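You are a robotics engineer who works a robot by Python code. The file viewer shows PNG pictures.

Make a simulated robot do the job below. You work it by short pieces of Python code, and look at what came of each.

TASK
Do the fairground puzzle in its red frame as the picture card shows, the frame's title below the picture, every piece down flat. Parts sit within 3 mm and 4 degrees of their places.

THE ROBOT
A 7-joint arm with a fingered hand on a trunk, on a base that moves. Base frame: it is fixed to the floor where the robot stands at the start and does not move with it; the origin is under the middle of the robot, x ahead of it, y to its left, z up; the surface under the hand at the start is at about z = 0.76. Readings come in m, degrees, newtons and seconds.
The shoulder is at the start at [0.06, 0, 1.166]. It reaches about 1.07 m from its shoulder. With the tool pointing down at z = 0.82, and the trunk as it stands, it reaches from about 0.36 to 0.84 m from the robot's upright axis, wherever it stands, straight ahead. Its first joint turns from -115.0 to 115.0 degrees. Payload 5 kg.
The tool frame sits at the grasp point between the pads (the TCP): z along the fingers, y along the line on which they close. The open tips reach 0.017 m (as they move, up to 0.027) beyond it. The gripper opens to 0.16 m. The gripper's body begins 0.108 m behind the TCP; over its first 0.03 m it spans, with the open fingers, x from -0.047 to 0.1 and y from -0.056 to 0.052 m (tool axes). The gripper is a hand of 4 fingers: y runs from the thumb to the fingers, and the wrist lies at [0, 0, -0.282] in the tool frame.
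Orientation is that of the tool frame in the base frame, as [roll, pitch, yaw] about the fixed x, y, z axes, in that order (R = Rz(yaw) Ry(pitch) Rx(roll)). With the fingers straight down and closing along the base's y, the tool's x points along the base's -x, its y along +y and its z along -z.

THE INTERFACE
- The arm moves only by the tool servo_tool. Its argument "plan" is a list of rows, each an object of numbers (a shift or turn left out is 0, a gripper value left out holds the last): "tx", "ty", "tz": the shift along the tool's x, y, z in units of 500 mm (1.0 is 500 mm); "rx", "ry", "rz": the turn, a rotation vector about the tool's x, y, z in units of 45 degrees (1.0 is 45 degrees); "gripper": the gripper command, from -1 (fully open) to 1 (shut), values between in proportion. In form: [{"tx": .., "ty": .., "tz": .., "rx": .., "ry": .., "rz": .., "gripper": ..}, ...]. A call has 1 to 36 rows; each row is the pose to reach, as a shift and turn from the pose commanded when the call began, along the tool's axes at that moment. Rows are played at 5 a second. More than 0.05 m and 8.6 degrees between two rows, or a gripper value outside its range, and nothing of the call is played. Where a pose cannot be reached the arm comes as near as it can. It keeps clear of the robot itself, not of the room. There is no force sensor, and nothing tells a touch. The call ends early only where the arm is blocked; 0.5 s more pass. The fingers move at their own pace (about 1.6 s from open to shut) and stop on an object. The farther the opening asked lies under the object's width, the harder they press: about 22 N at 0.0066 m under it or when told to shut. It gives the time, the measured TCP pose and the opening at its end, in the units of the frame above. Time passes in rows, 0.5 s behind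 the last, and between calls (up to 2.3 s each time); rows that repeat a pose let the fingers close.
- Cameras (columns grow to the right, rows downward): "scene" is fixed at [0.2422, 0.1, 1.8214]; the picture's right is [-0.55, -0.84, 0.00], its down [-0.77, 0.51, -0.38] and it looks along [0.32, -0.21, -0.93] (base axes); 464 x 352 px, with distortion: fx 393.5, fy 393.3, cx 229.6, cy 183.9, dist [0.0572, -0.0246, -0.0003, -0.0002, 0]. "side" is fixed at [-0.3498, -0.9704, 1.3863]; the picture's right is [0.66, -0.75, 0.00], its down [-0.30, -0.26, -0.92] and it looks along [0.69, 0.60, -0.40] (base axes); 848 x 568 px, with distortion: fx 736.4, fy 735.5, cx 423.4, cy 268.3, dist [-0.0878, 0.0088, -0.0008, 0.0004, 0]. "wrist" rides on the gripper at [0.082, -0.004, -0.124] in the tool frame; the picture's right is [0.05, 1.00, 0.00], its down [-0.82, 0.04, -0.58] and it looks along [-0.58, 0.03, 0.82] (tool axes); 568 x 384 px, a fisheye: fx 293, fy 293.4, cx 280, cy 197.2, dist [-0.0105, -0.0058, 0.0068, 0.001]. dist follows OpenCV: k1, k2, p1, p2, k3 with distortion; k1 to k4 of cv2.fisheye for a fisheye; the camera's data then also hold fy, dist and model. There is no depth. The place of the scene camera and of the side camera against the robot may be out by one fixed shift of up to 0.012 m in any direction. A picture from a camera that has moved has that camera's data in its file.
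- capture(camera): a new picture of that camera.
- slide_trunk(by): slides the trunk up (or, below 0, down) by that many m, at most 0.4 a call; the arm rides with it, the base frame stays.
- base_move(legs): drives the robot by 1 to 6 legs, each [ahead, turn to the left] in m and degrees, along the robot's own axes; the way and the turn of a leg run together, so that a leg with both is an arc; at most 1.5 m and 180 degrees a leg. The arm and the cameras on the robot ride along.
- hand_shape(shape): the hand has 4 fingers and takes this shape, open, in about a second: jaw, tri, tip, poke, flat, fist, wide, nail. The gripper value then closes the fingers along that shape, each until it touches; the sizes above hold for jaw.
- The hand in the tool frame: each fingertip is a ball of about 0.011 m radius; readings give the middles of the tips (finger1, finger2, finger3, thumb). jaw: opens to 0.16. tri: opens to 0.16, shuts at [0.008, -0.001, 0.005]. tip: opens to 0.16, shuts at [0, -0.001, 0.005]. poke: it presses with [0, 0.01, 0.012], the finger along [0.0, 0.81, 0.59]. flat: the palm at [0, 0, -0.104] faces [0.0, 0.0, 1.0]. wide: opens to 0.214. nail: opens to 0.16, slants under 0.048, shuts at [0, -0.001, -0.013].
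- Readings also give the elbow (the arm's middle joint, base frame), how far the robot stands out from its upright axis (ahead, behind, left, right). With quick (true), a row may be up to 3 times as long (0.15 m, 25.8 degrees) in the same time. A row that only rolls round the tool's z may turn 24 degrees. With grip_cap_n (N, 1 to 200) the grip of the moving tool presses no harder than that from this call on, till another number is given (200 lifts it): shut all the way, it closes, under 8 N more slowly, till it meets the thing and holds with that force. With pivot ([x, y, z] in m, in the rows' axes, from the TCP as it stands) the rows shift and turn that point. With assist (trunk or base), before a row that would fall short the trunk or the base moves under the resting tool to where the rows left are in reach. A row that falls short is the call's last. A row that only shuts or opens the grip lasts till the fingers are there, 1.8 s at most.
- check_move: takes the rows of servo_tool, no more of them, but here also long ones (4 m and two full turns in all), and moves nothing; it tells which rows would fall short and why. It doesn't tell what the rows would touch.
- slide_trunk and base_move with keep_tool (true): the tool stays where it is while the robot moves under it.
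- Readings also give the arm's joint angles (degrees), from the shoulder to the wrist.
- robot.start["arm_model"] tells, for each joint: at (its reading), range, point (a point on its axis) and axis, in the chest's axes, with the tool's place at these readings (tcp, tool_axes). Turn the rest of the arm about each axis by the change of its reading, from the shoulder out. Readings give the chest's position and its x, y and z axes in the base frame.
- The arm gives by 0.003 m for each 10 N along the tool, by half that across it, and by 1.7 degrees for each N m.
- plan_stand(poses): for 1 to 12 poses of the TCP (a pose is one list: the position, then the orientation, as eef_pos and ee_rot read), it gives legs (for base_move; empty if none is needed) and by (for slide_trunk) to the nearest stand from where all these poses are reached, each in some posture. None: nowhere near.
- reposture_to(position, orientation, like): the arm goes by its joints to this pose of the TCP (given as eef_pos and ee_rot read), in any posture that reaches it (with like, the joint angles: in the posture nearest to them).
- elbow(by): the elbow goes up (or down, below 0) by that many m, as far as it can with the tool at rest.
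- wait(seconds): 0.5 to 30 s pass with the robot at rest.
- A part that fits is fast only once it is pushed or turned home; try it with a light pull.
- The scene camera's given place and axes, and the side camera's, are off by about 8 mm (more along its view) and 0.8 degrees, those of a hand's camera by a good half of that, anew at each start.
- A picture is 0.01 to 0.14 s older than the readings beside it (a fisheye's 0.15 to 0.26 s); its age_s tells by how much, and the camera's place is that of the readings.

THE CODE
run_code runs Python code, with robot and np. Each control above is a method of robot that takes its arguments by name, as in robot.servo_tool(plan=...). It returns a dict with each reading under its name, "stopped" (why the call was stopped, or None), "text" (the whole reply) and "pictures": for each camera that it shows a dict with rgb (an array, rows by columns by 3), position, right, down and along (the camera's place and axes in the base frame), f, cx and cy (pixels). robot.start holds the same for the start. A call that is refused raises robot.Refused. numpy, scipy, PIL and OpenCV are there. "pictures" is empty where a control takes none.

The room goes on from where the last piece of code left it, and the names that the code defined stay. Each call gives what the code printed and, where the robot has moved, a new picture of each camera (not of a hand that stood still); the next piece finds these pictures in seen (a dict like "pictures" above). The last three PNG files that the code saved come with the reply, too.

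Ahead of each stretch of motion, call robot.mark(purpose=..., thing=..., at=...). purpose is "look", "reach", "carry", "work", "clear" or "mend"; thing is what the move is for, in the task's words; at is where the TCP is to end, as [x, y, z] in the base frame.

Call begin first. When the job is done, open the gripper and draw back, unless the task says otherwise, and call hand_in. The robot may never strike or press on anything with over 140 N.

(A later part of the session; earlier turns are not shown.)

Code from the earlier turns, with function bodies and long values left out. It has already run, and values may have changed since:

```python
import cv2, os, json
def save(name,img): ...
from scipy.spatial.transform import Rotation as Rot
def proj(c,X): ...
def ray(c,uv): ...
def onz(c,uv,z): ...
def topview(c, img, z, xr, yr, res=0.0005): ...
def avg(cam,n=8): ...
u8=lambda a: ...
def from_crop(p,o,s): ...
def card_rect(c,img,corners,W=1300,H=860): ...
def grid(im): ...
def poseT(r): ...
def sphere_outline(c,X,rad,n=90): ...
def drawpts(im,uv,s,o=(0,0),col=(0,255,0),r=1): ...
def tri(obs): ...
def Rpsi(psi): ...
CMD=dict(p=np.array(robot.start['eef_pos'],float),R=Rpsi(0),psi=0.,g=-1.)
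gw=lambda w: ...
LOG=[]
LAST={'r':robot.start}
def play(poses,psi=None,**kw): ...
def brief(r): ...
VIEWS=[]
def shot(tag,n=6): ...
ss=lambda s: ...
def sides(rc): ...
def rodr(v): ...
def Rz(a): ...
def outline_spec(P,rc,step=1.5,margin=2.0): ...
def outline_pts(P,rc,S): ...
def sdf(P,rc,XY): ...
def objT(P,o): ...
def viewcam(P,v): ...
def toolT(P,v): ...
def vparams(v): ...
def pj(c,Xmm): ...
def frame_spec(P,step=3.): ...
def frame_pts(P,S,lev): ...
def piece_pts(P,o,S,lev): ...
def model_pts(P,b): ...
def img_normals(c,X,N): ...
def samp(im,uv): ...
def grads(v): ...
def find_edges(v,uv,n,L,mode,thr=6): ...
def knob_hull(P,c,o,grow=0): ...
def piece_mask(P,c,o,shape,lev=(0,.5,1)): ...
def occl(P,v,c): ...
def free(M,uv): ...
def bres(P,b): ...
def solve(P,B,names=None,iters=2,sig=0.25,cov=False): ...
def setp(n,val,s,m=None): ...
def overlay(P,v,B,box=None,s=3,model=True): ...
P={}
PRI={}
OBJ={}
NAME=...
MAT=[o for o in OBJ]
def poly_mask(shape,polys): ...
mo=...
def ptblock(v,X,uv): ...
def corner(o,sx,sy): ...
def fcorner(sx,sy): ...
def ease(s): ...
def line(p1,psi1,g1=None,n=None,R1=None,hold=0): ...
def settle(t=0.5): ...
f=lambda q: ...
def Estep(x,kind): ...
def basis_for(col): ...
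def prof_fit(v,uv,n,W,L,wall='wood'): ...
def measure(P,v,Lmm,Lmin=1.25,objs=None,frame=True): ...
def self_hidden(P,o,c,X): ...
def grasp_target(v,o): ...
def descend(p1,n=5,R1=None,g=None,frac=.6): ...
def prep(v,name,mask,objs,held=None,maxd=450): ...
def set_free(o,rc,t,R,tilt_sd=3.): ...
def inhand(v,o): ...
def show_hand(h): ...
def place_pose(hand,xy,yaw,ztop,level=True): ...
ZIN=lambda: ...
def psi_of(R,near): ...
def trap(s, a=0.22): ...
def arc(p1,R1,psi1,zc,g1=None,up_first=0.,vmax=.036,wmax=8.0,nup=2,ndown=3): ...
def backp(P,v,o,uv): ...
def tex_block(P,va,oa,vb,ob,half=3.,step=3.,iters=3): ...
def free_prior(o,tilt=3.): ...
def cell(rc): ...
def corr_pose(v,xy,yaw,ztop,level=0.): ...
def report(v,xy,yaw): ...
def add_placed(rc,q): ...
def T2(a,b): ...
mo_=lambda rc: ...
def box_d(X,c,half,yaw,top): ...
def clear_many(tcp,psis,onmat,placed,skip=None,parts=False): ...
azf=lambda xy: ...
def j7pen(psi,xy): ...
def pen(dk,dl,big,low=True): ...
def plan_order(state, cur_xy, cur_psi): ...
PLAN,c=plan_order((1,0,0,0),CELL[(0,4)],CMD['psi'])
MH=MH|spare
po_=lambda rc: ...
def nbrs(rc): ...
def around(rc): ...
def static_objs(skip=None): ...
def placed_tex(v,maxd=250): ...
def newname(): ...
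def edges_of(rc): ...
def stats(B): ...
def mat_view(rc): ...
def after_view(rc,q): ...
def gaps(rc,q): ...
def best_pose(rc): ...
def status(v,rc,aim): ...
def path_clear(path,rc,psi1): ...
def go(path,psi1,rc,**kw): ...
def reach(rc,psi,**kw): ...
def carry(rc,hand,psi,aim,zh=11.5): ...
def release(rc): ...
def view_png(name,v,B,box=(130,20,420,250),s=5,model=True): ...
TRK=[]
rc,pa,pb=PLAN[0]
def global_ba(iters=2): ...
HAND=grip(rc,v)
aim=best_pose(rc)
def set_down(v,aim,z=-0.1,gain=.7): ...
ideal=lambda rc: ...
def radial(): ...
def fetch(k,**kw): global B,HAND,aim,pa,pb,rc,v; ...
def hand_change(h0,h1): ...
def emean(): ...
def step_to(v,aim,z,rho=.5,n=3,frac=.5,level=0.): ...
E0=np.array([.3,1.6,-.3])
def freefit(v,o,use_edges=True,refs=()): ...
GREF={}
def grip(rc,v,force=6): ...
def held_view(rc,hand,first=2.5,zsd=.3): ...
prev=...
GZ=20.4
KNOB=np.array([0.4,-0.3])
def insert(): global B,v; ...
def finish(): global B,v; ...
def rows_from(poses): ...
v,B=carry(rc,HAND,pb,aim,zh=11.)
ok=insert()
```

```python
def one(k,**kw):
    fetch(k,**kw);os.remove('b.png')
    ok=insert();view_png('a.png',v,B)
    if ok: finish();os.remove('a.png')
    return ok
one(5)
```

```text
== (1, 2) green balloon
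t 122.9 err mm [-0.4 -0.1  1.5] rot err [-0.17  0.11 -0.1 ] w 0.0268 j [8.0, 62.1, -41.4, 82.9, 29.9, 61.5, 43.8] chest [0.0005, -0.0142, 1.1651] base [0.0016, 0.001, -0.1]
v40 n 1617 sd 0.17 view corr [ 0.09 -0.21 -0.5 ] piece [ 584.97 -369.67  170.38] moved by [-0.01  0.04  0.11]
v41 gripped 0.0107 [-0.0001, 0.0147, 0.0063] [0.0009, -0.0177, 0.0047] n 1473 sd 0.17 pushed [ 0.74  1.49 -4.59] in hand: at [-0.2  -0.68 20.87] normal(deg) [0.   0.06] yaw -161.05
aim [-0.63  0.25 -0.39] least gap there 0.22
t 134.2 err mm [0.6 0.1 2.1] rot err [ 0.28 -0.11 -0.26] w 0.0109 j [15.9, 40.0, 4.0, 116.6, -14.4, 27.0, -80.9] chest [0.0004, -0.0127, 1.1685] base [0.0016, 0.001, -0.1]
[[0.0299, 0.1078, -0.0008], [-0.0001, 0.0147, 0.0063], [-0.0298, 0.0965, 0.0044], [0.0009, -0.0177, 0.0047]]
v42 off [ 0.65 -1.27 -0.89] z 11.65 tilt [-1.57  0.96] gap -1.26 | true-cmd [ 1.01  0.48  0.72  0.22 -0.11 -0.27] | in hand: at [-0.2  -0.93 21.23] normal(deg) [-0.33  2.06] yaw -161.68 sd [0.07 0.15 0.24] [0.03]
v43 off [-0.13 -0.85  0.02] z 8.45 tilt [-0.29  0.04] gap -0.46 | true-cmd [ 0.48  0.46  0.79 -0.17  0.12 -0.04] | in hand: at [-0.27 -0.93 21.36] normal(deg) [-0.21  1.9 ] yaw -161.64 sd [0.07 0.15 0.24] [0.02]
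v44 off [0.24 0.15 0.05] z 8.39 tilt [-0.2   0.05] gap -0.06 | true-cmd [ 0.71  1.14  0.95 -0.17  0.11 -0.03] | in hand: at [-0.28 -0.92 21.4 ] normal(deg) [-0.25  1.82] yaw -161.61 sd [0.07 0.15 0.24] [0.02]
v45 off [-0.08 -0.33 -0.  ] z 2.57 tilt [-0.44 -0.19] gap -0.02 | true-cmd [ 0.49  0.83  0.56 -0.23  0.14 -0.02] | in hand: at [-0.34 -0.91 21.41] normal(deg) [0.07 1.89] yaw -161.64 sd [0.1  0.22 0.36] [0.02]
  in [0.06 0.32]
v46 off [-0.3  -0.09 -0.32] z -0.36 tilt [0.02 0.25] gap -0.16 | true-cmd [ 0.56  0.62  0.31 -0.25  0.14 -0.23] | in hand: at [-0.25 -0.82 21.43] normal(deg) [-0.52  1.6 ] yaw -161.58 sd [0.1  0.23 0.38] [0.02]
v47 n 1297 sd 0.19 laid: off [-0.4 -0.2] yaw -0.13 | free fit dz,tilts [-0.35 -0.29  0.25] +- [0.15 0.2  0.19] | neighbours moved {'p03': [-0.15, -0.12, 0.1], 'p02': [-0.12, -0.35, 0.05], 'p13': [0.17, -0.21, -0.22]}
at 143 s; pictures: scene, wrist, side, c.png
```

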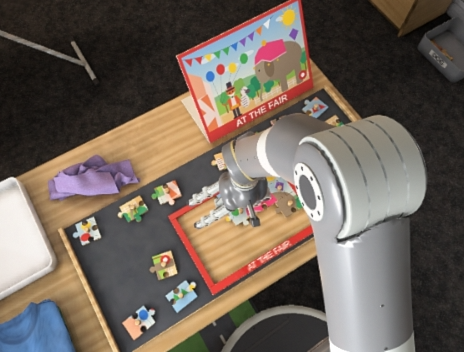

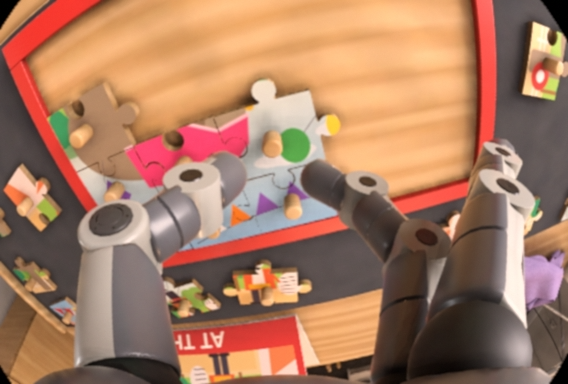

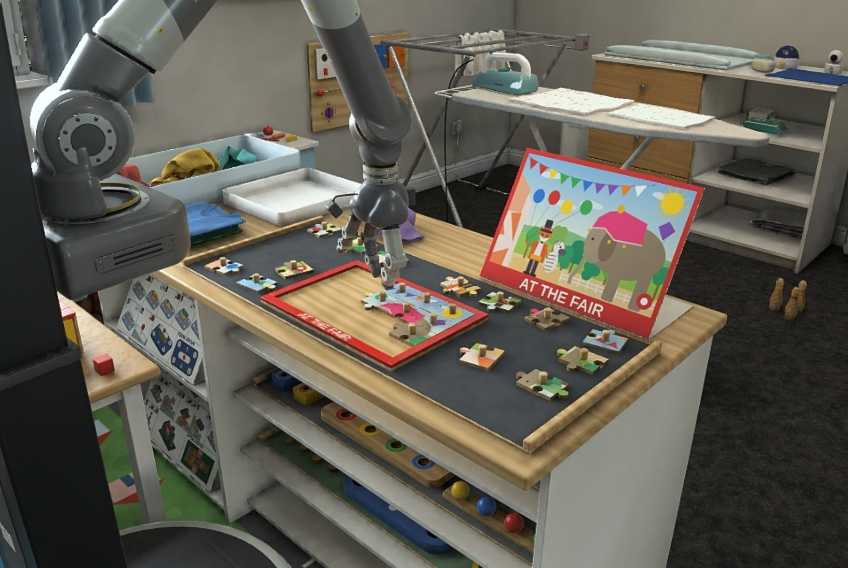

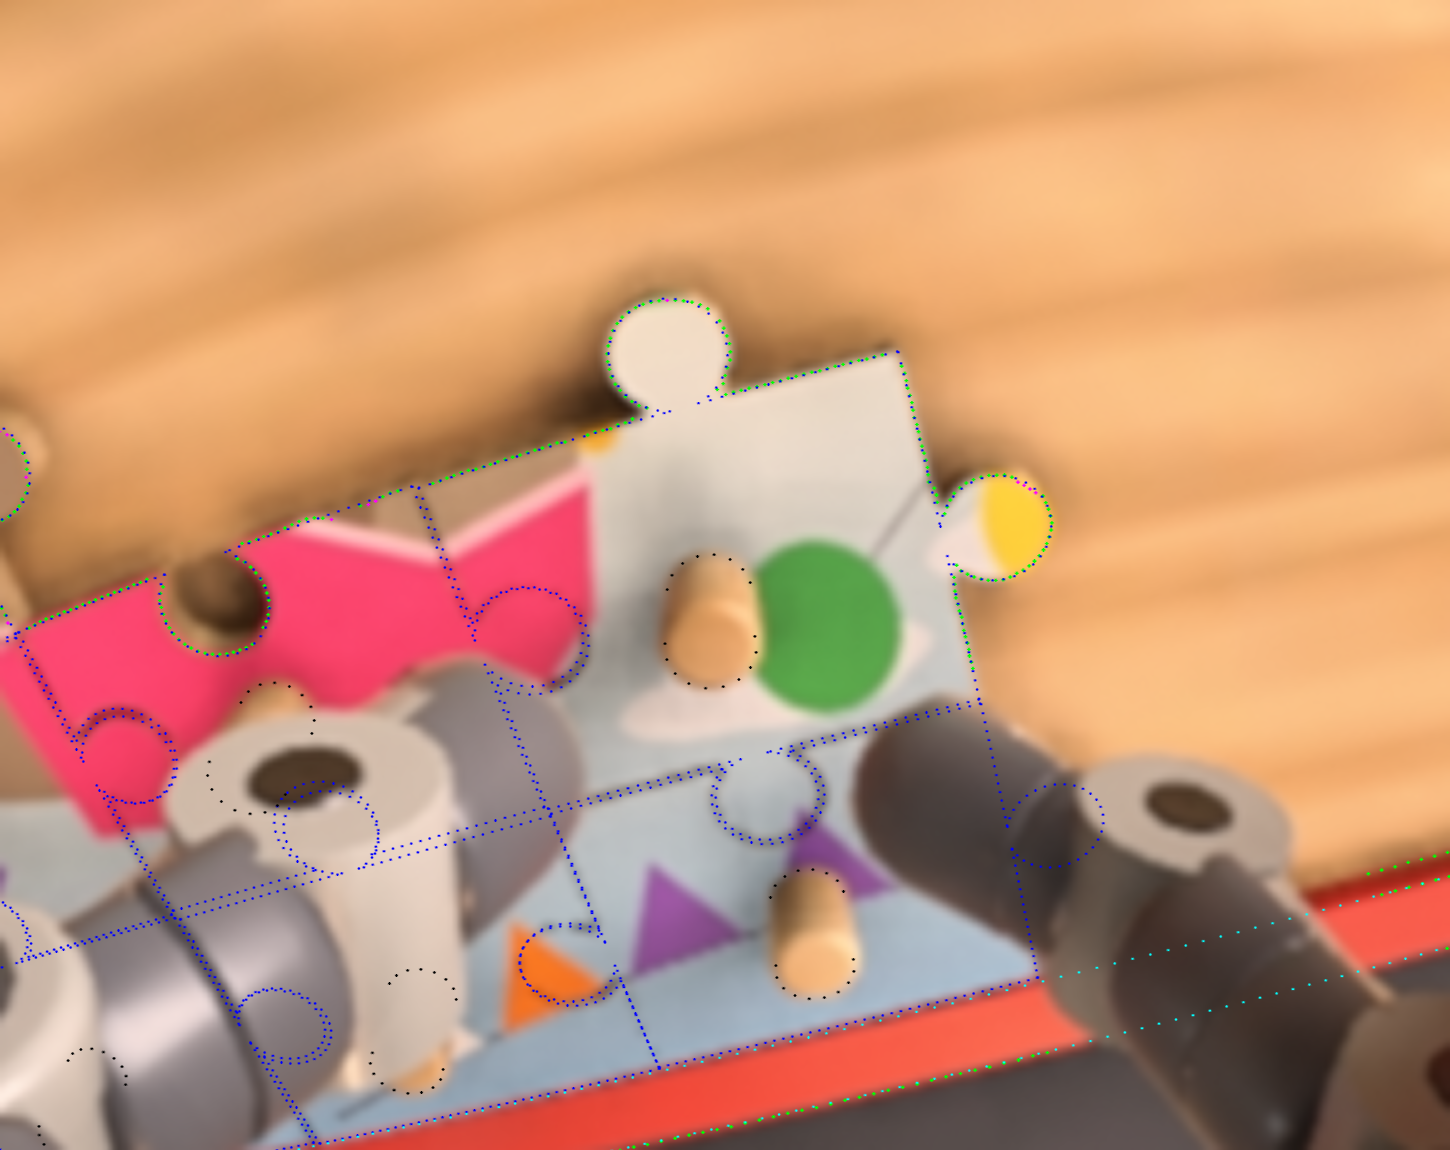

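```python
one(6)
```

```text
== (0, 1) green flags
t 145.8 err mm [0.6 1.  2.2] rot err [ 0.13 -0.39 -0.  ] w 0.0272 j [-13.1, 33.7, 10.6, 130.9, -27.5, 19.8, -84.4] chest [0.001, -0.013, 1.1664] base [0.0016, 0.001, -0.1]
v48 n 651 sd 0.14 view corr [ 0.02  0.78 -0.67] piece [420.52 137.17 184.64] moved by [-0.35  0.17  0.12]
v49 gripped 0.0141 [0.0006, 0.0139, 0.0053] [0.0001, -0.018, 0.0031] n 691 sd 0.20 pushed [ 0.91 -0.85  0.31] in hand: at [-0.22 -0.63 20.66] normal(deg) [-0.26 -0.05] yaw -28.04
aim [-0.34 -0.07 -0.14] least gap there 0.53
t 157.3 err mm [ 0.   1.5 -0.9] rot err [ 0.13 -0.05 -0.09] w 0.0141 j [-17.8, 47.7, -27.3, 108.0, 27.0, 38.7, 20.9] chest [0.0011, -0.0131, 1.1672] base [0.0016, 0.001, -0.1]
[[0.0302, 0.1083, -0.0024], [0.0006, 0.0139, 0.0053], [-0.0293, 0.1049, 0.0012], [0.0001, -0.018, 0.0031]]
v50 off [-0.39  0.3   0.41] z 11.04 tilt [0.67 0.15] gap 0.24 | true-cmd [ 0.05  1.63 -0.22  0.19 -0.02 -0.08] | in hand: at [-0.27 -0.88 20.71] normal(deg) [-0.06  0.51] yaw -27.56 sd [0.1  0.19 0.28] [0.03]
v51 off [-0.92  0.01  0.39] z 8.25 tilt [0.75 0.24] gap -0.01 | true-cmd [-0.65  1.51 -0.    0.17 -0.04  0.29] | in hand: at [-0.3  -0.89 20.79] normal(deg) [0.   0.64] yaw -27.58 sd [0.09 0.18 0.26] [0.02]
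v52 off [-0.62  0.17 -0.13] z 6.93 tilt [0.77 0.4 ] gap -0.01 | true-cmd [-0.75  1.62 -1.44  0.24 -0.04 -0.02] | in hand: at [-0.28 -0.89 20.72] normal(deg) [0.17 0.67] yaw -27.60 sd [0.11 0.2  0.3 ] [0.02]
v53 off [ 0.22 -0.04 -0.18] z 3.47 tilt [0.84 0.43] gap 0.45 | true-cmd [-0.27  1.53 -0.5   0.24 -0.04 -0.12] | in hand: at [-0.27 -0.89 20.7 ] normal(deg) [0.18 0.75] yaw -27.65 sd [0.12 0.23 0.29] [0.02]
  in [0.02 0.09]
v54 off [-0.17 -0.51 -0.07] z -0.54 tilt [-0.34  0.45] gap 0.36 | true-cmd [-0.16  1.29 -0.66  0.22 -0.05 -0.31] | in hand: at [-0.47 -0.72 20.98] normal(deg) [ 0.7 -0.3] yaw -27.40 sd [0.14 0.26 0.31] [0.02]
v55 n 1053 sd 0.22 laid: off [ 0.19 -0.57] yaw -0.07 | free fit dz,tilts [-0.21  0.36 -0.24] +- [0.27 0.25 0.38] | neighbours moved {'p02': [0.0, 0.0, 0.0], 'p12': [-0.07, -0.03, -0.06]}
at 166 s; pictures: scene, wrist, side, c.png
```

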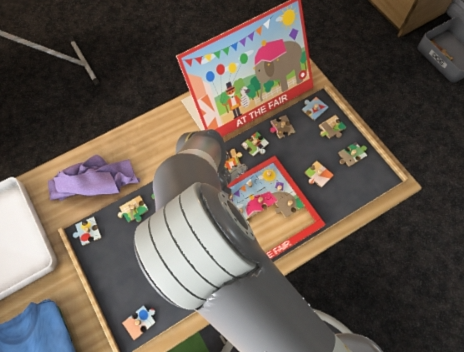

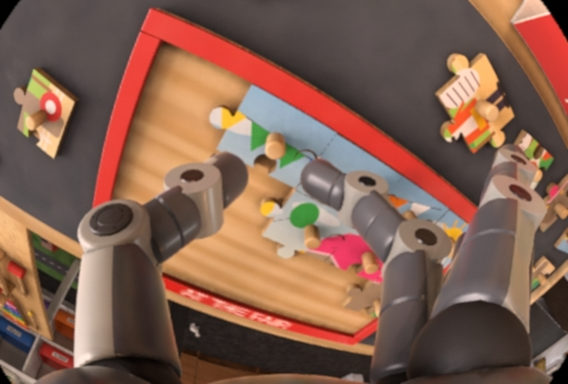

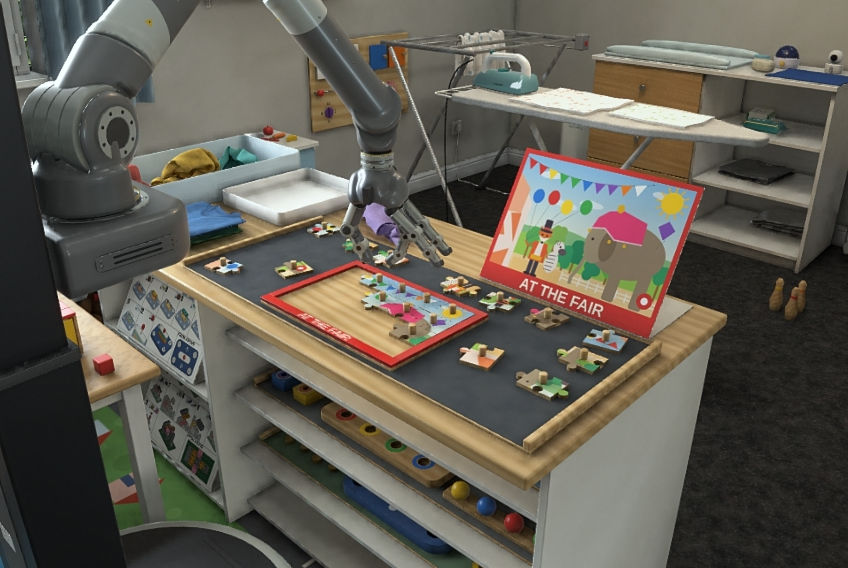

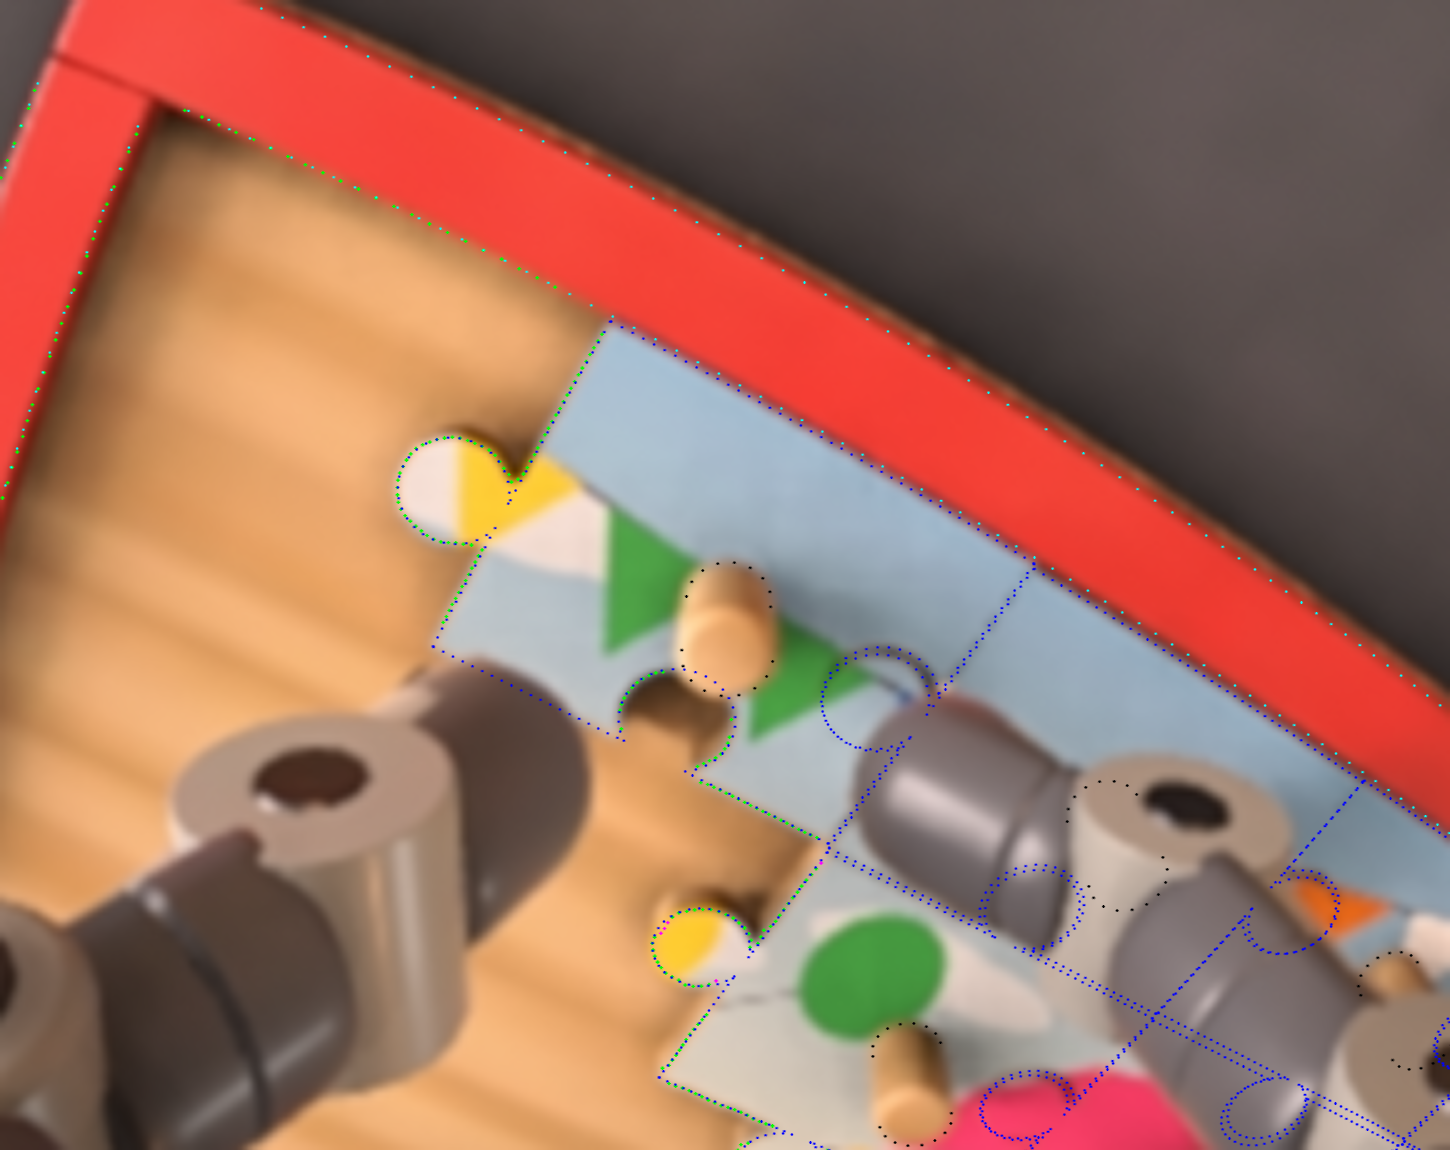

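```python
def insert():
    global v,B
    for it in range(4):
        q=P[v['held']];off=q[[0,1,3]]-aim;z=q[2]-ZIN();tl=np.radians(np.hypot(q[4],q[5]))*42;size=np.sqrt(off[0]**2+off[1]**2+(.6*off[2])**2);h0=inhand(v,v['held'])
        lev=1. if tl>1.2 else 0.
        if size<(.6 if z>9.6 else 1.0) and not lev:
            step_to(v,aim+.1*off,2.8,rho=.75,n=3 if z<9.6 else 4,frac=.25);v,B=held_view(rc,h0,first=2,zsd=.6);status(v,rc,aim)
            ch=hand_change(h0,inhand(v,v['held']));ok=P[v['held']][2]-ZIN()<4.3 and ch[1]<2.;print('  in' if ok else '  NOT IN',np.round(ch,2));return ok
        step_to(v,aim+.1*off,7.9+(.4 if lev else tl),rho=.55,level=lev);v,B=held_view(rc,h0,first=1.5);status(v,rc,aim)
    return False
one(7)
```

```text
== (2, 3) elephant ear
t 169.3 err mm [1.2 1.  1.1] rot err [ 0.19 -0.21  0.3 ] w 0.0268 j [13.4, 70.1, -35.6, 59.4, 18.8, 71.1, 24.8] chest [0.0001, -0.0139, 1.1681] base [0.0016, 0.001, -0.1]
v56 n 1206 sd 0.18 view corr [ 0.05  0.29 -1.18] piece [ 676.91 -373.32   79.49] moved by [-0.01 -0.09  0.06]
v57 gripped 0.011 [0.0003, 0.0139, 0.0062] [-0.0002, -0.0179, 0.0043] n 960 sd 0.23 pushed [-0.25 -0.48 -1.53] in hand: at [ 0.66 -0.32 21.49] normal(deg) [ 0.28 -0.17] yaw 80.70
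aim [-0.42  0.04  0.23] least gap there 0.24
t 177.3 err mm [-0.2  1.7 -0.1] rot err [ 0.14 -0.28 -0.01] w 0.011 j [-22.5, 53.1, -51.3, 123.1, 57.5, 47.9, 81.8] chest [0.0003, -0.0121, 1.166] base [0.0016, 0.001, -0.1]
[[0.0298, 0.0951, 0.0046], [0.0003, 0.0139, 0.0062], [-0.0306, 0.0944, 0.0042], [0.0006, -0.0173, 0.0038]]
v58 off [-0.05 -0.49  0.09] z 11.38 tilt [ 0.8  -0.57] gap 0.01 | true-cmd [-0.01  1.17  0.02  0.15 -0.26  0.1 ] | in hand: at [ 0.8  -0.47 21.43] normal(deg) [0.6  0.38] yaw 80.69 sd [0.04 0.25 0.33] [0.02]
v59 off [-0.38  0.46  0.01] z 2.46 tilt [ 0.6  -0.28] gap -0.24 | true-cmd [-0.34  1.71 -0.39  0.15 -0.24  0.15] | in hand: at [ 0.79 -0.49 21.38] normal(deg) [0.44 0.09] yaw 80.62 sd [0.05 0.4  0.44] [0.02]
  in [0.05 0.33]
v60 off [ 0.2  -0.05  0.19] z 0.17 tilt [0.1  0.51] gap -0.22 | true-cmd [ 0.21  1.4  -0.1   0.14 -0.33  0.26] | in hand: at [ 0.69 -0.51 21.4 ] normal(deg) [ 0.07 -0.84] yaw 80.55 sd [0.05 0.42 0.48] [0.02]
v61 n 943 sd 0.21 laid: off [-0.4  -0.36] yaw -0.20 | free fit dz,tilts [-0.56  0.17  0.6 ] +- [0.3  0.27 0.36] | neighbours moved {'p14': [-0.04, -0.0, 0.09], 'p13': [0.39, -0.13, -0.11], 'p24': [-0.03, 0.06, -0.11], 'p12': [0.25, -0.08, 0.04]}
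at 183 s; pictures: scene, wrist, side, c.png
```

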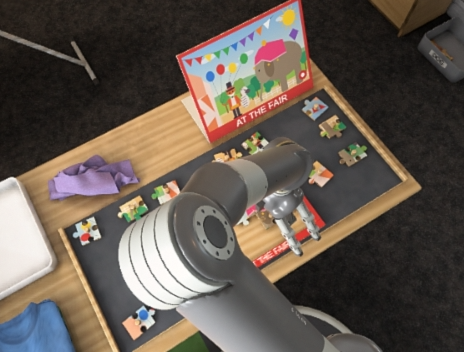

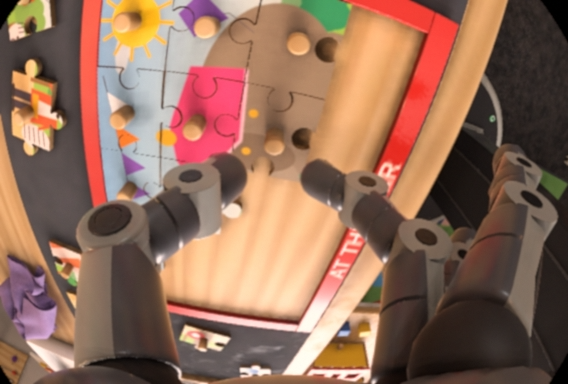

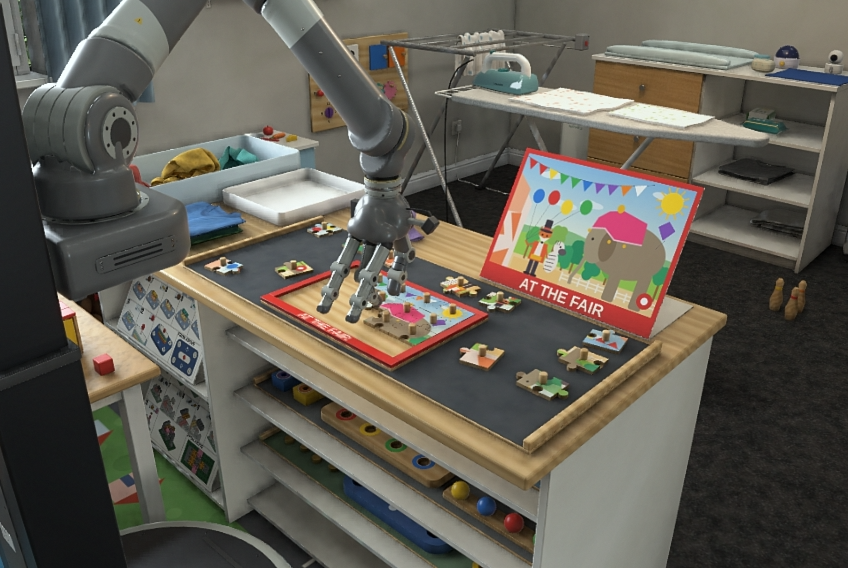

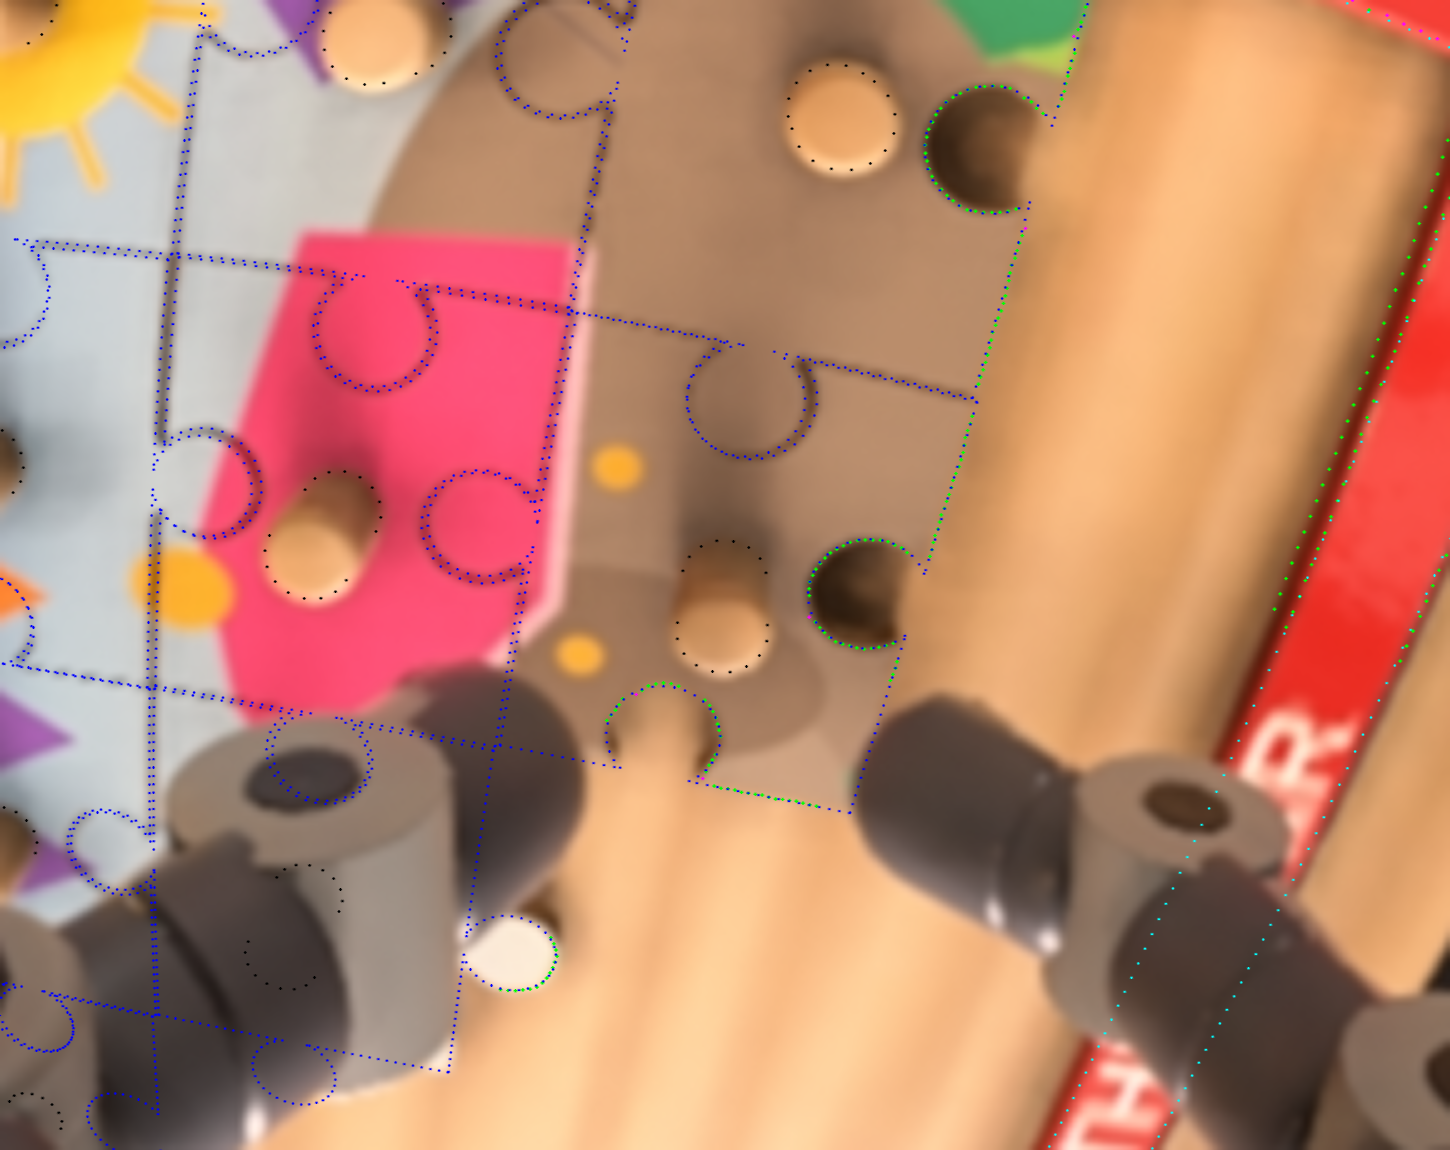

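```python
LEAN=[0.]
def Rlean(psi): return Rpsi(psi)@rodr(np.radians([0,LEAN[0],0]))
def gz(): return GZ-5+(.3 if LEAN[0] else 0)
def reach(rc,psi,**kw):
    q=P[mo_(rc)];R=Rlean(psi);p=(np.r_[q[:2],P['zz'][0]+gz()]-R@np.r_[KNOB,5])*1e-3
    robot.mark(purpose='reach',thing=NAME[rc]+' piece',at=[float(x) for x in p])
    p1=p+[0,0,.028]-E0*[.001,.001,0];path=arc(p1,R,psi,.838,nup=0,ndown=1)
    t=robot.check_move(plan=rows_from(path[-35:]+[(p,R,None)]))['text'] if len(path)<35 else 'every row';assert t.startswith('every row'),t
    r=go(path,psi,rc,**kw);r=settle();brief(r)
    return mat_view(rc)
def grip(rc,v,force=6):
    t,R=toolT(P,v);k,Q=objT(P,mo_(rc));d=k+[0,0,gz()]-(t+R@np.r_[KNOB,5]);e=t-v['cmd']['p']*1e3
    p1=CMD['p']+(d+.55*(e-E0))*1e-3
    r=play(descend(p1,5)+[(p1,CMD['R'],gw(.018)),(p1,CMD['R'],1.),(p1,CMD['R'],1.),(p1,CMD['R'],1.)],grip_cap_n=force);assert not r['stopped']
    g=shot('grip%d%d'%rc,8);n=newname();o='g'+n;OBJ[o]=dict(rc=rc,kind='mat');setp(o,P[mo_(rc)].copy(),[2,2,1e-4,4,1e-4,1e-4])
    prep(g,n,MH,static_objs(rc)+[o]);PRI[n]=(np.zeros(6),np.array([1,1,1,.15,.15,.15]))
    for Lmm in(3,2.5,1.5,.8,.8):
        Bg=measure(P,g,Lmm)+(tex_block(P,v,mo_(rc),g,o) if Lmm<2 else []);solve(P,Bg,names=[n,o],sig=.25 if Lmm<1 else .5)
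    GREF[rc]=(g,o);h=inhand(g,o);print(n,'gripped',r['width'],r['fingertips'][1],r['fingertips'][3],stats(Bg),'pushed',(P[o]-P[mo_(rc)])[[0,1,3]],show_hand(h))
    return h
def carry(rc,hand,psi,aim,zh=11.5):
    p1,R1=place_pose(hand,aim[:2],aim[2],ZIN()+zh,level=bool(LEAN[0]));p1=p1-E0*1e-3;psi1=psi_of(R1,psi)
    robot.mark(purpose='carry',thing=NAME[rc]+' piece',at=[float(x) for x in p1-[0,0,zh*1e-3]])
    r=go(arc(p1,R1,psi1,.842,nup=2,ndown=3),psi1,rc);r=settle();brief(r);print(r['fingertips'])
    return held_view(rc,hand,first=3.5)
E0=np.array([.2,1.3,-.1]);LEAN[0]=6.
rc,pa,pb=PLAN[8];print(rc)
v,B=reach(rc,pa);view_png('a.png',v,B,None,3)
```

```text
(0, 0)
t 187.4 err mm [0.1 1.4 1.3] rot err [ 0.4   0.08 -0.06] w 0.0279 j [27.6, 77.0, -35.0, 41.9, 20.3, 76.0, 17.9] chest [0.0003, -0.0139, 1.1669] base [0.0016, 0.001, -0.1]
v62 n 795 sd 0.15 view corr [-1.3  -0.58  0.39] piece [ 672.23 -493.41  189.95] moved by [-0.04  0.16  0.05]
at 187 s; pictures: scene, wrist, side, a.png
```

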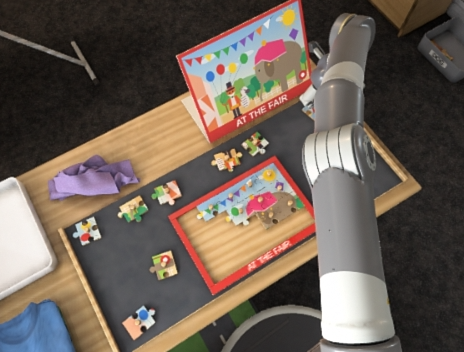

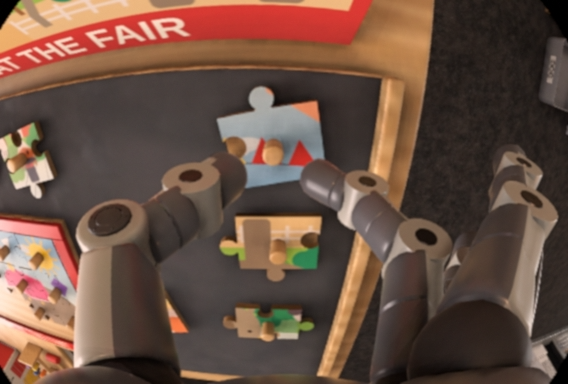

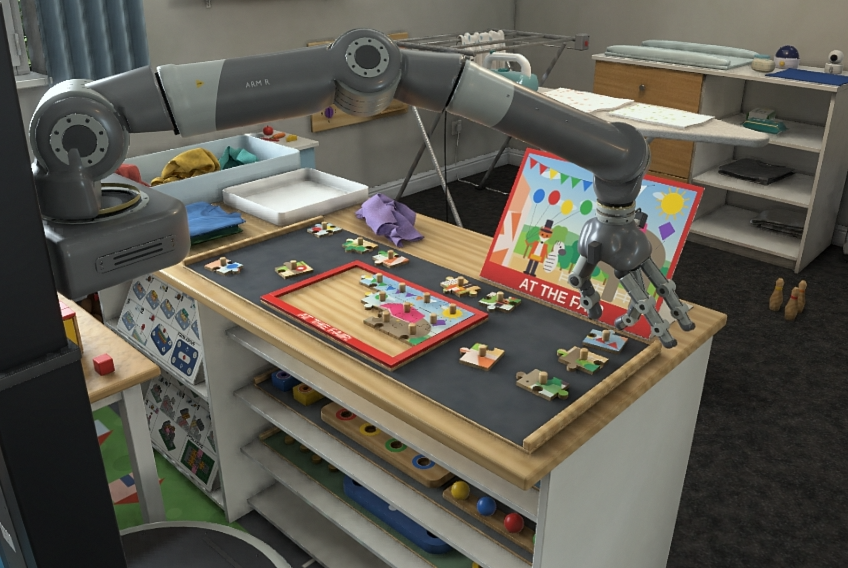

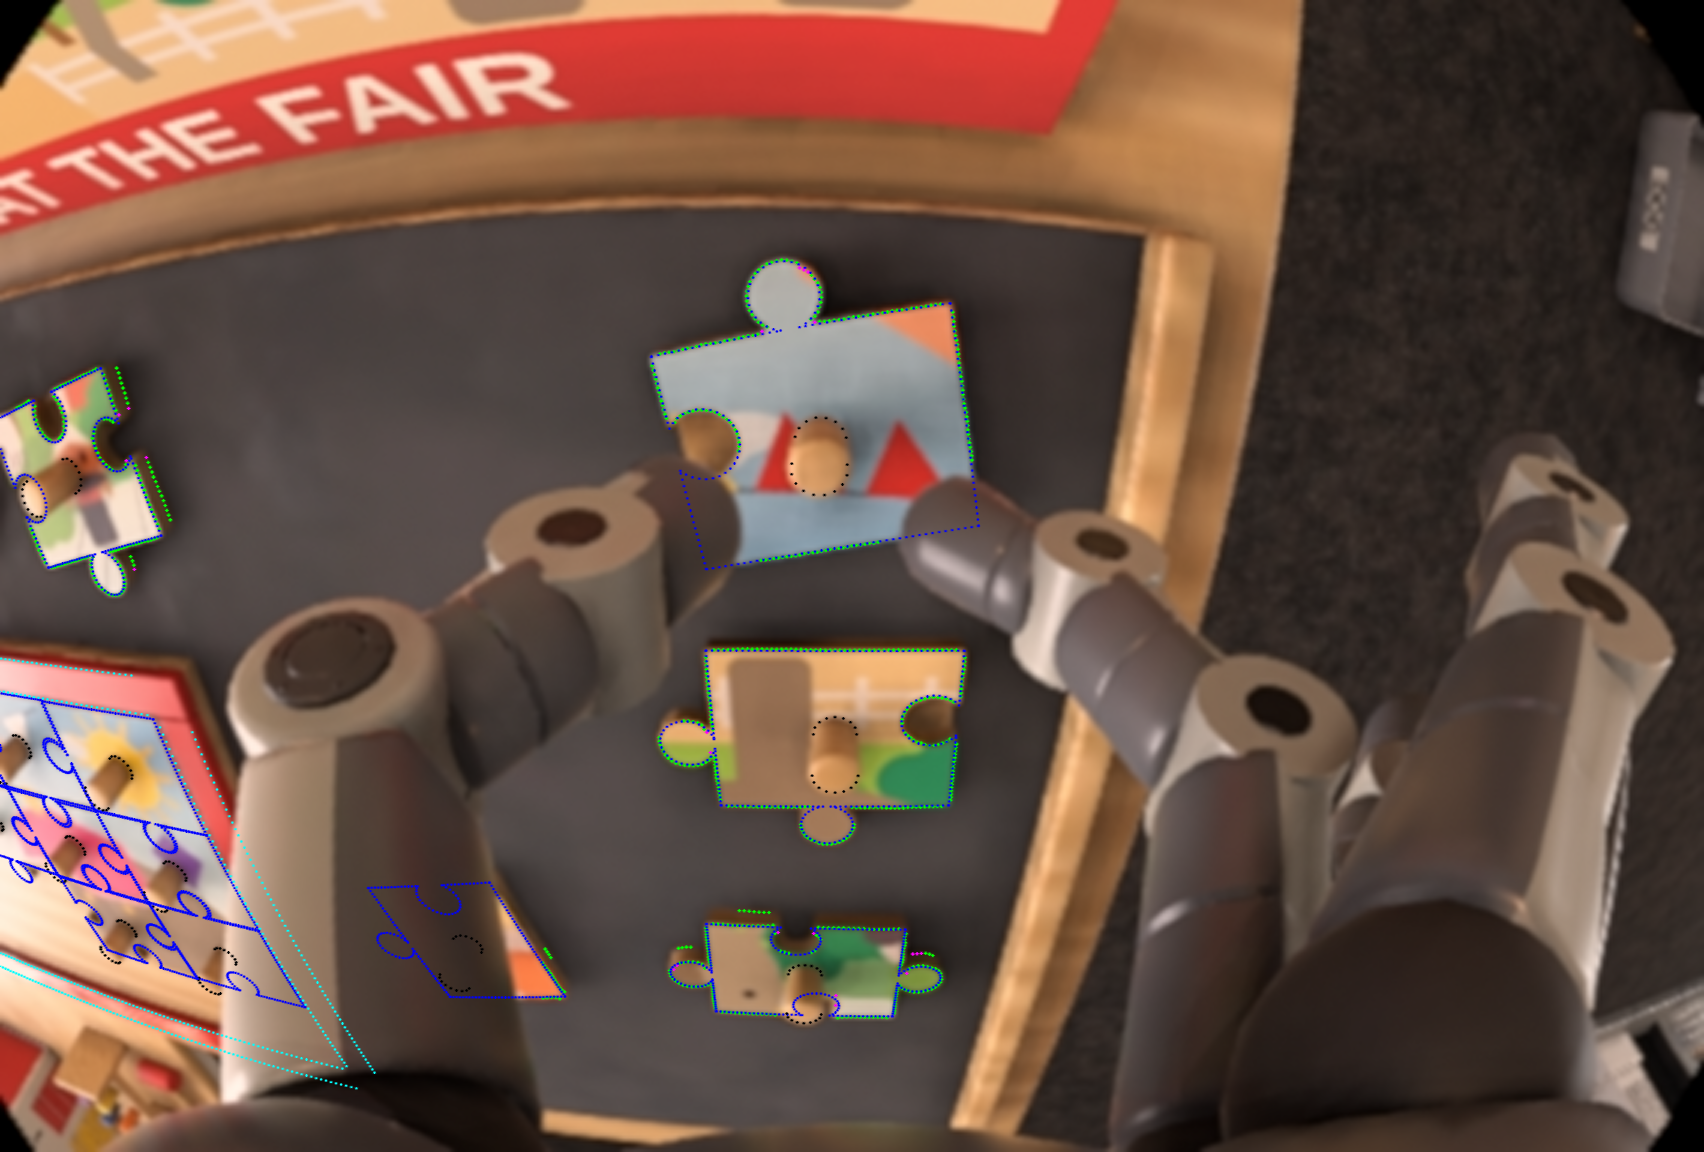

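```python
HAND=grip(rc,v);ft=np.array(LAST['r']['fingertips']);assert .029<ft[1,1]-ft[3,1]<.037,ft
aim=best_pose(rc);v,B=carry(rc,HAND,pb,aim,zh=11.);status(v,rc,aim)
ok=insert();view_png('a.png',v,B)
if ok: finish();os.remove('a.png')
LEAN[0]=0.
```

```text
v63 gripped 0.0131 [-0.0003, 0.0128, 0.0045] [0.0006, -0.0179, 0.0029] n 754 sd 0.16 pushed [0.2  1.04 0.33] in hand: at [-1.95 -1.04 19.9 ] normal(deg) [ 5.93 -0.32] yaw -166.67
aim [ 0.01 -0.36  0.27] least gap there 0.41
t 198.0 err mm [-1.3  1.   0.8] rot err [-0.02 -0.14 -0.01] w 0.013 j [-0.4, 46.4, 2.1, 102.2, -12.4, 43.2, -82.9] chest [0.0003, -0.0137, 1.1666] base [0.0016, 0.001, -0.1]
[[0.0304, 0.0952, 0.0035], [-0.0003, 0.0128, 0.0045], [-0.0301, 0.0954, 0.0043], [0.0006, -0.0179, 0.0029]]
v64 off [-0.91 -0.76  0.25] z 11.84 tilt [-0.75  0.4 ] gap -0.31 | true-cmd [-0.73  0.63  0.84  0.    0.01 -0.05] | in hand: at [-2.01 -1.12 20.  ] normal(deg) [5.75 0.51] yaw -166.41 sd [0.08 0.2  0.53] [0.02]
v65 off [ 0.87 -0.34  0.3 ] z 8.71 tilt [-0.7   0.24] gap -0.40 | true-cmd [ 0.45  0.63  0.81 -0.   -0.    0.19] | in hand: at [-2.05 -1.11 20.11] normal(deg) [5.88 0.41] yaw -166.37 sd [0.08 0.19 0.5 ] [0.02]
v66 off [-0.14  0.15 -0.01] z 2.98 tilt [ 0.38 -0.21] gap 0.20 | true-cmd [ 0.11  0.93  0.76  0.06  0.   -0.08] | in hand: at [-2.05 -1.14 20.03] normal(deg) [ 6.05 -0.69] yaw -166.12 sd [0.12 0.32 0.76] [0.01]
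  in [0.09 1.11]
v67 off [0.28 0.09 0.2 ] z 0.47 tilt [0.18 0.02] gap 0.05 | true-cmd [ 0.42  1.23  1.24 -0.04  0.    0.07] | in hand: at [-1.99 -1.14 19.94] normal(deg) [ 5.85 -0.52] yaw -166.19 sd [0.14 0.38 0.97] [0.01]
v68 n 815 sd 0.64 laid: off [-0.72 -0.18] yaw -0.69 | free fit dz,tilts [-1.48 -0.37  0.47] +- [0.27 0.42 0.41] | neighbours moved {'p01': [-0.95, -1.33, 0.53]}
at 206 s; pictures: scene, wrist, side, c.png
```

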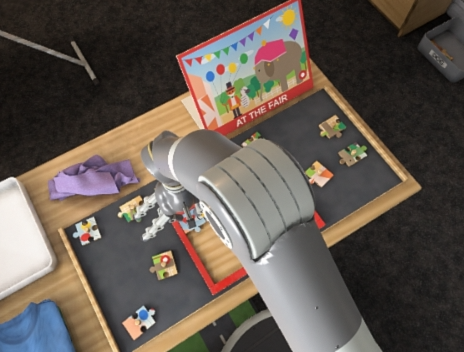

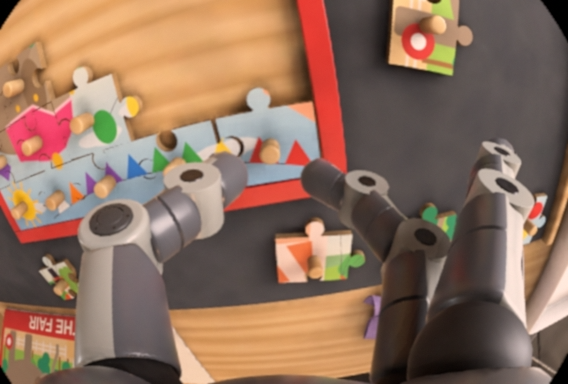

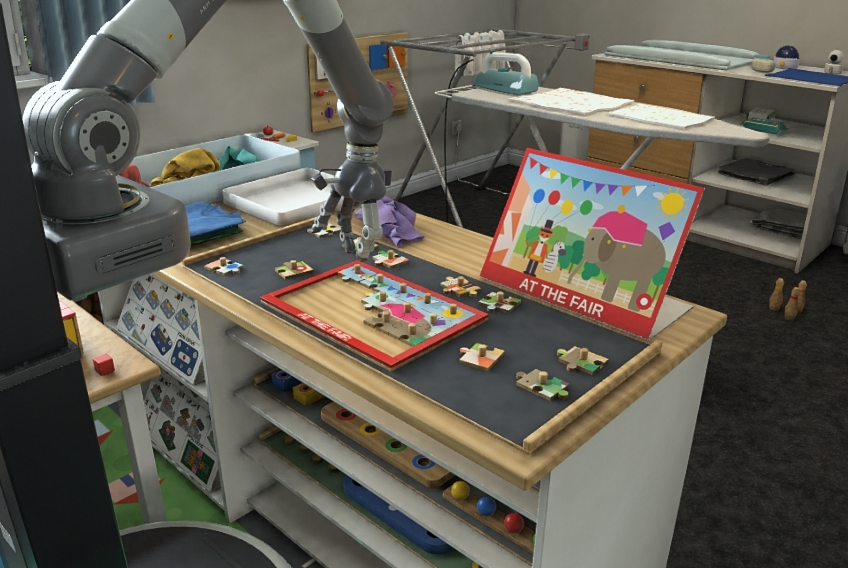

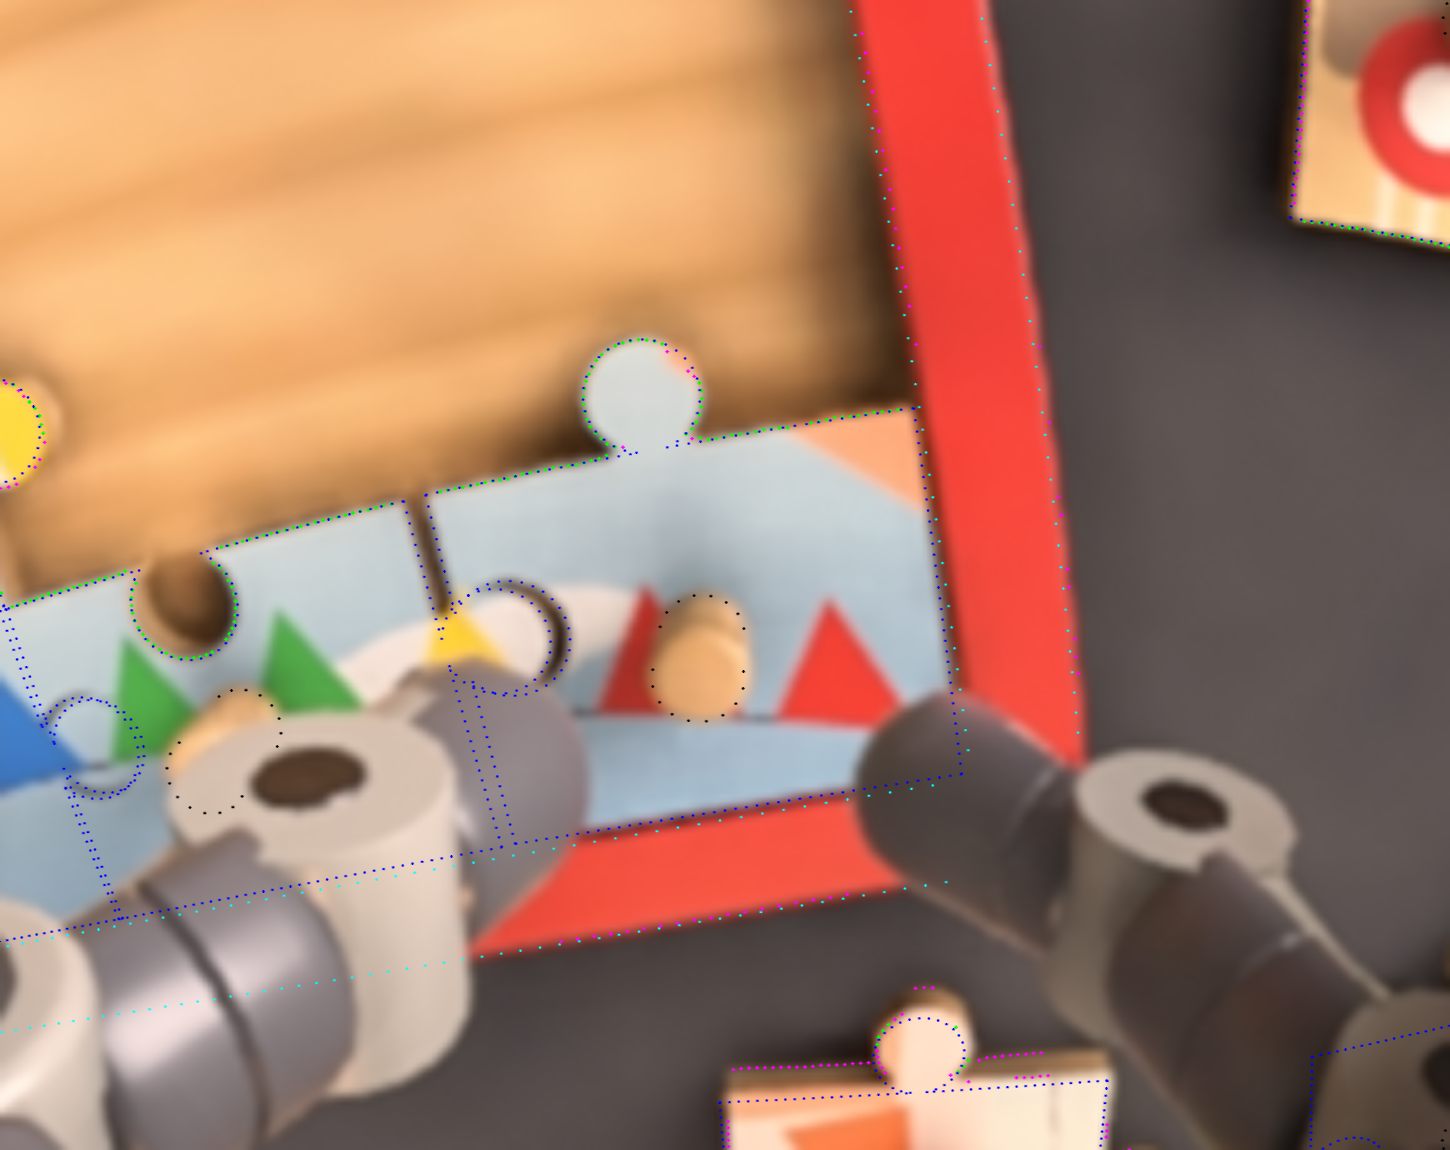

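```python
n=v['name'];print(P[n],LAST['r']['text'])
mats=[o for o in v['objs'] if OBJ[o]['kind']=='mat']
for Lmm in(4,3,1.5,.8,.8):
    Bm=measure(P,v,Lmm,objs=mats,frame=False);sd=solve(P,Bm,names=[n],sig=.25 if Lmm<1 else .6,cov=True)
print('by loose pieces',P[n],sd[n],stats(Bm))
fr0=P['fr'].copy()
for Lmm in(3,1.5,.8,.8):
    Bf=measure(P,v,Lmm,objs=[]);sd=solve(P,Bf,names=['fr'],sig=.25 if Lmm<1 else .6,cov=True)
print('frame moved',P['fr']-fr0,sd['fr'],stats(Bf));FR1=P['fr'].copy();P['fr']=fr0.copy()
im=overlay(P,v,Bm,None,3);save('a.png',im)
for w in VIEWS[-5:-1]:
    Bw=measure(P,w,.8);print(w['name'],P[w['name']],stats(Bw))
```

```text
[ 0.84  0.91 -1.43 -0.23  0.6   0.01] time: 205.5
eef_pos: [0.5789, 0.0148, 0.8328]
ee_rot: [-179.8, -5.9, 164.2]
width: 0.0257
shape: tip
fingertips: [[0.0295, 0.1177, -0.0086], [0.0005, 0.0246, 0.0055], [-0.0293, 0.125, -0.0142], [-0.0001, -0.0261, 0.0043]]
joint angles: [-1.3, 43.8, 1.2, 102.5, -11.7, 45.9, -84.1]
elbow: [0.3571, 0.0078, 1.4187]
trunk travel left (down, up): [-0.775, 0.215]
robot x, y, heading: [0.0016, 0.001, -0.1]
stands out: [0.663, 0.302, 0.345, 0.347]
chest position: [0.0003, -0.0137, 1.1664]
chest axes: [[1.0, 0.0, -0.0001], [0.0, 0.9999, 0.0116], [0.0001, -0.0116, 0.9999]]
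by loose pieces [ 0.01 -0.24 -0.21 -0.08  0.03 -0.04] [0.05 0.05 0.06 0.02 0.03 0.01] n 442 sd 0.17
frame moved [-0.    0.02  0.  ] [0.06 0.04 0.03] n 117 sd 0.13
v64 [ 0.53 -0.33  0.01  0.02  0.15 -0.03] n 992 sd 0.21
v65 [-0.43  0.1  -0.3   0.01  0.14 -0.03] n 998 sd 0.22
v66 [ 0.47 -1.01 -0.11 -0.05  0.07 -0.02] n 1000 sd 0.21
v67 [ 0.93  0.01 -1.31 -0.04  0.05 -0.03] n 992 sd 0.21
at 206 s; pictures: a.png
```

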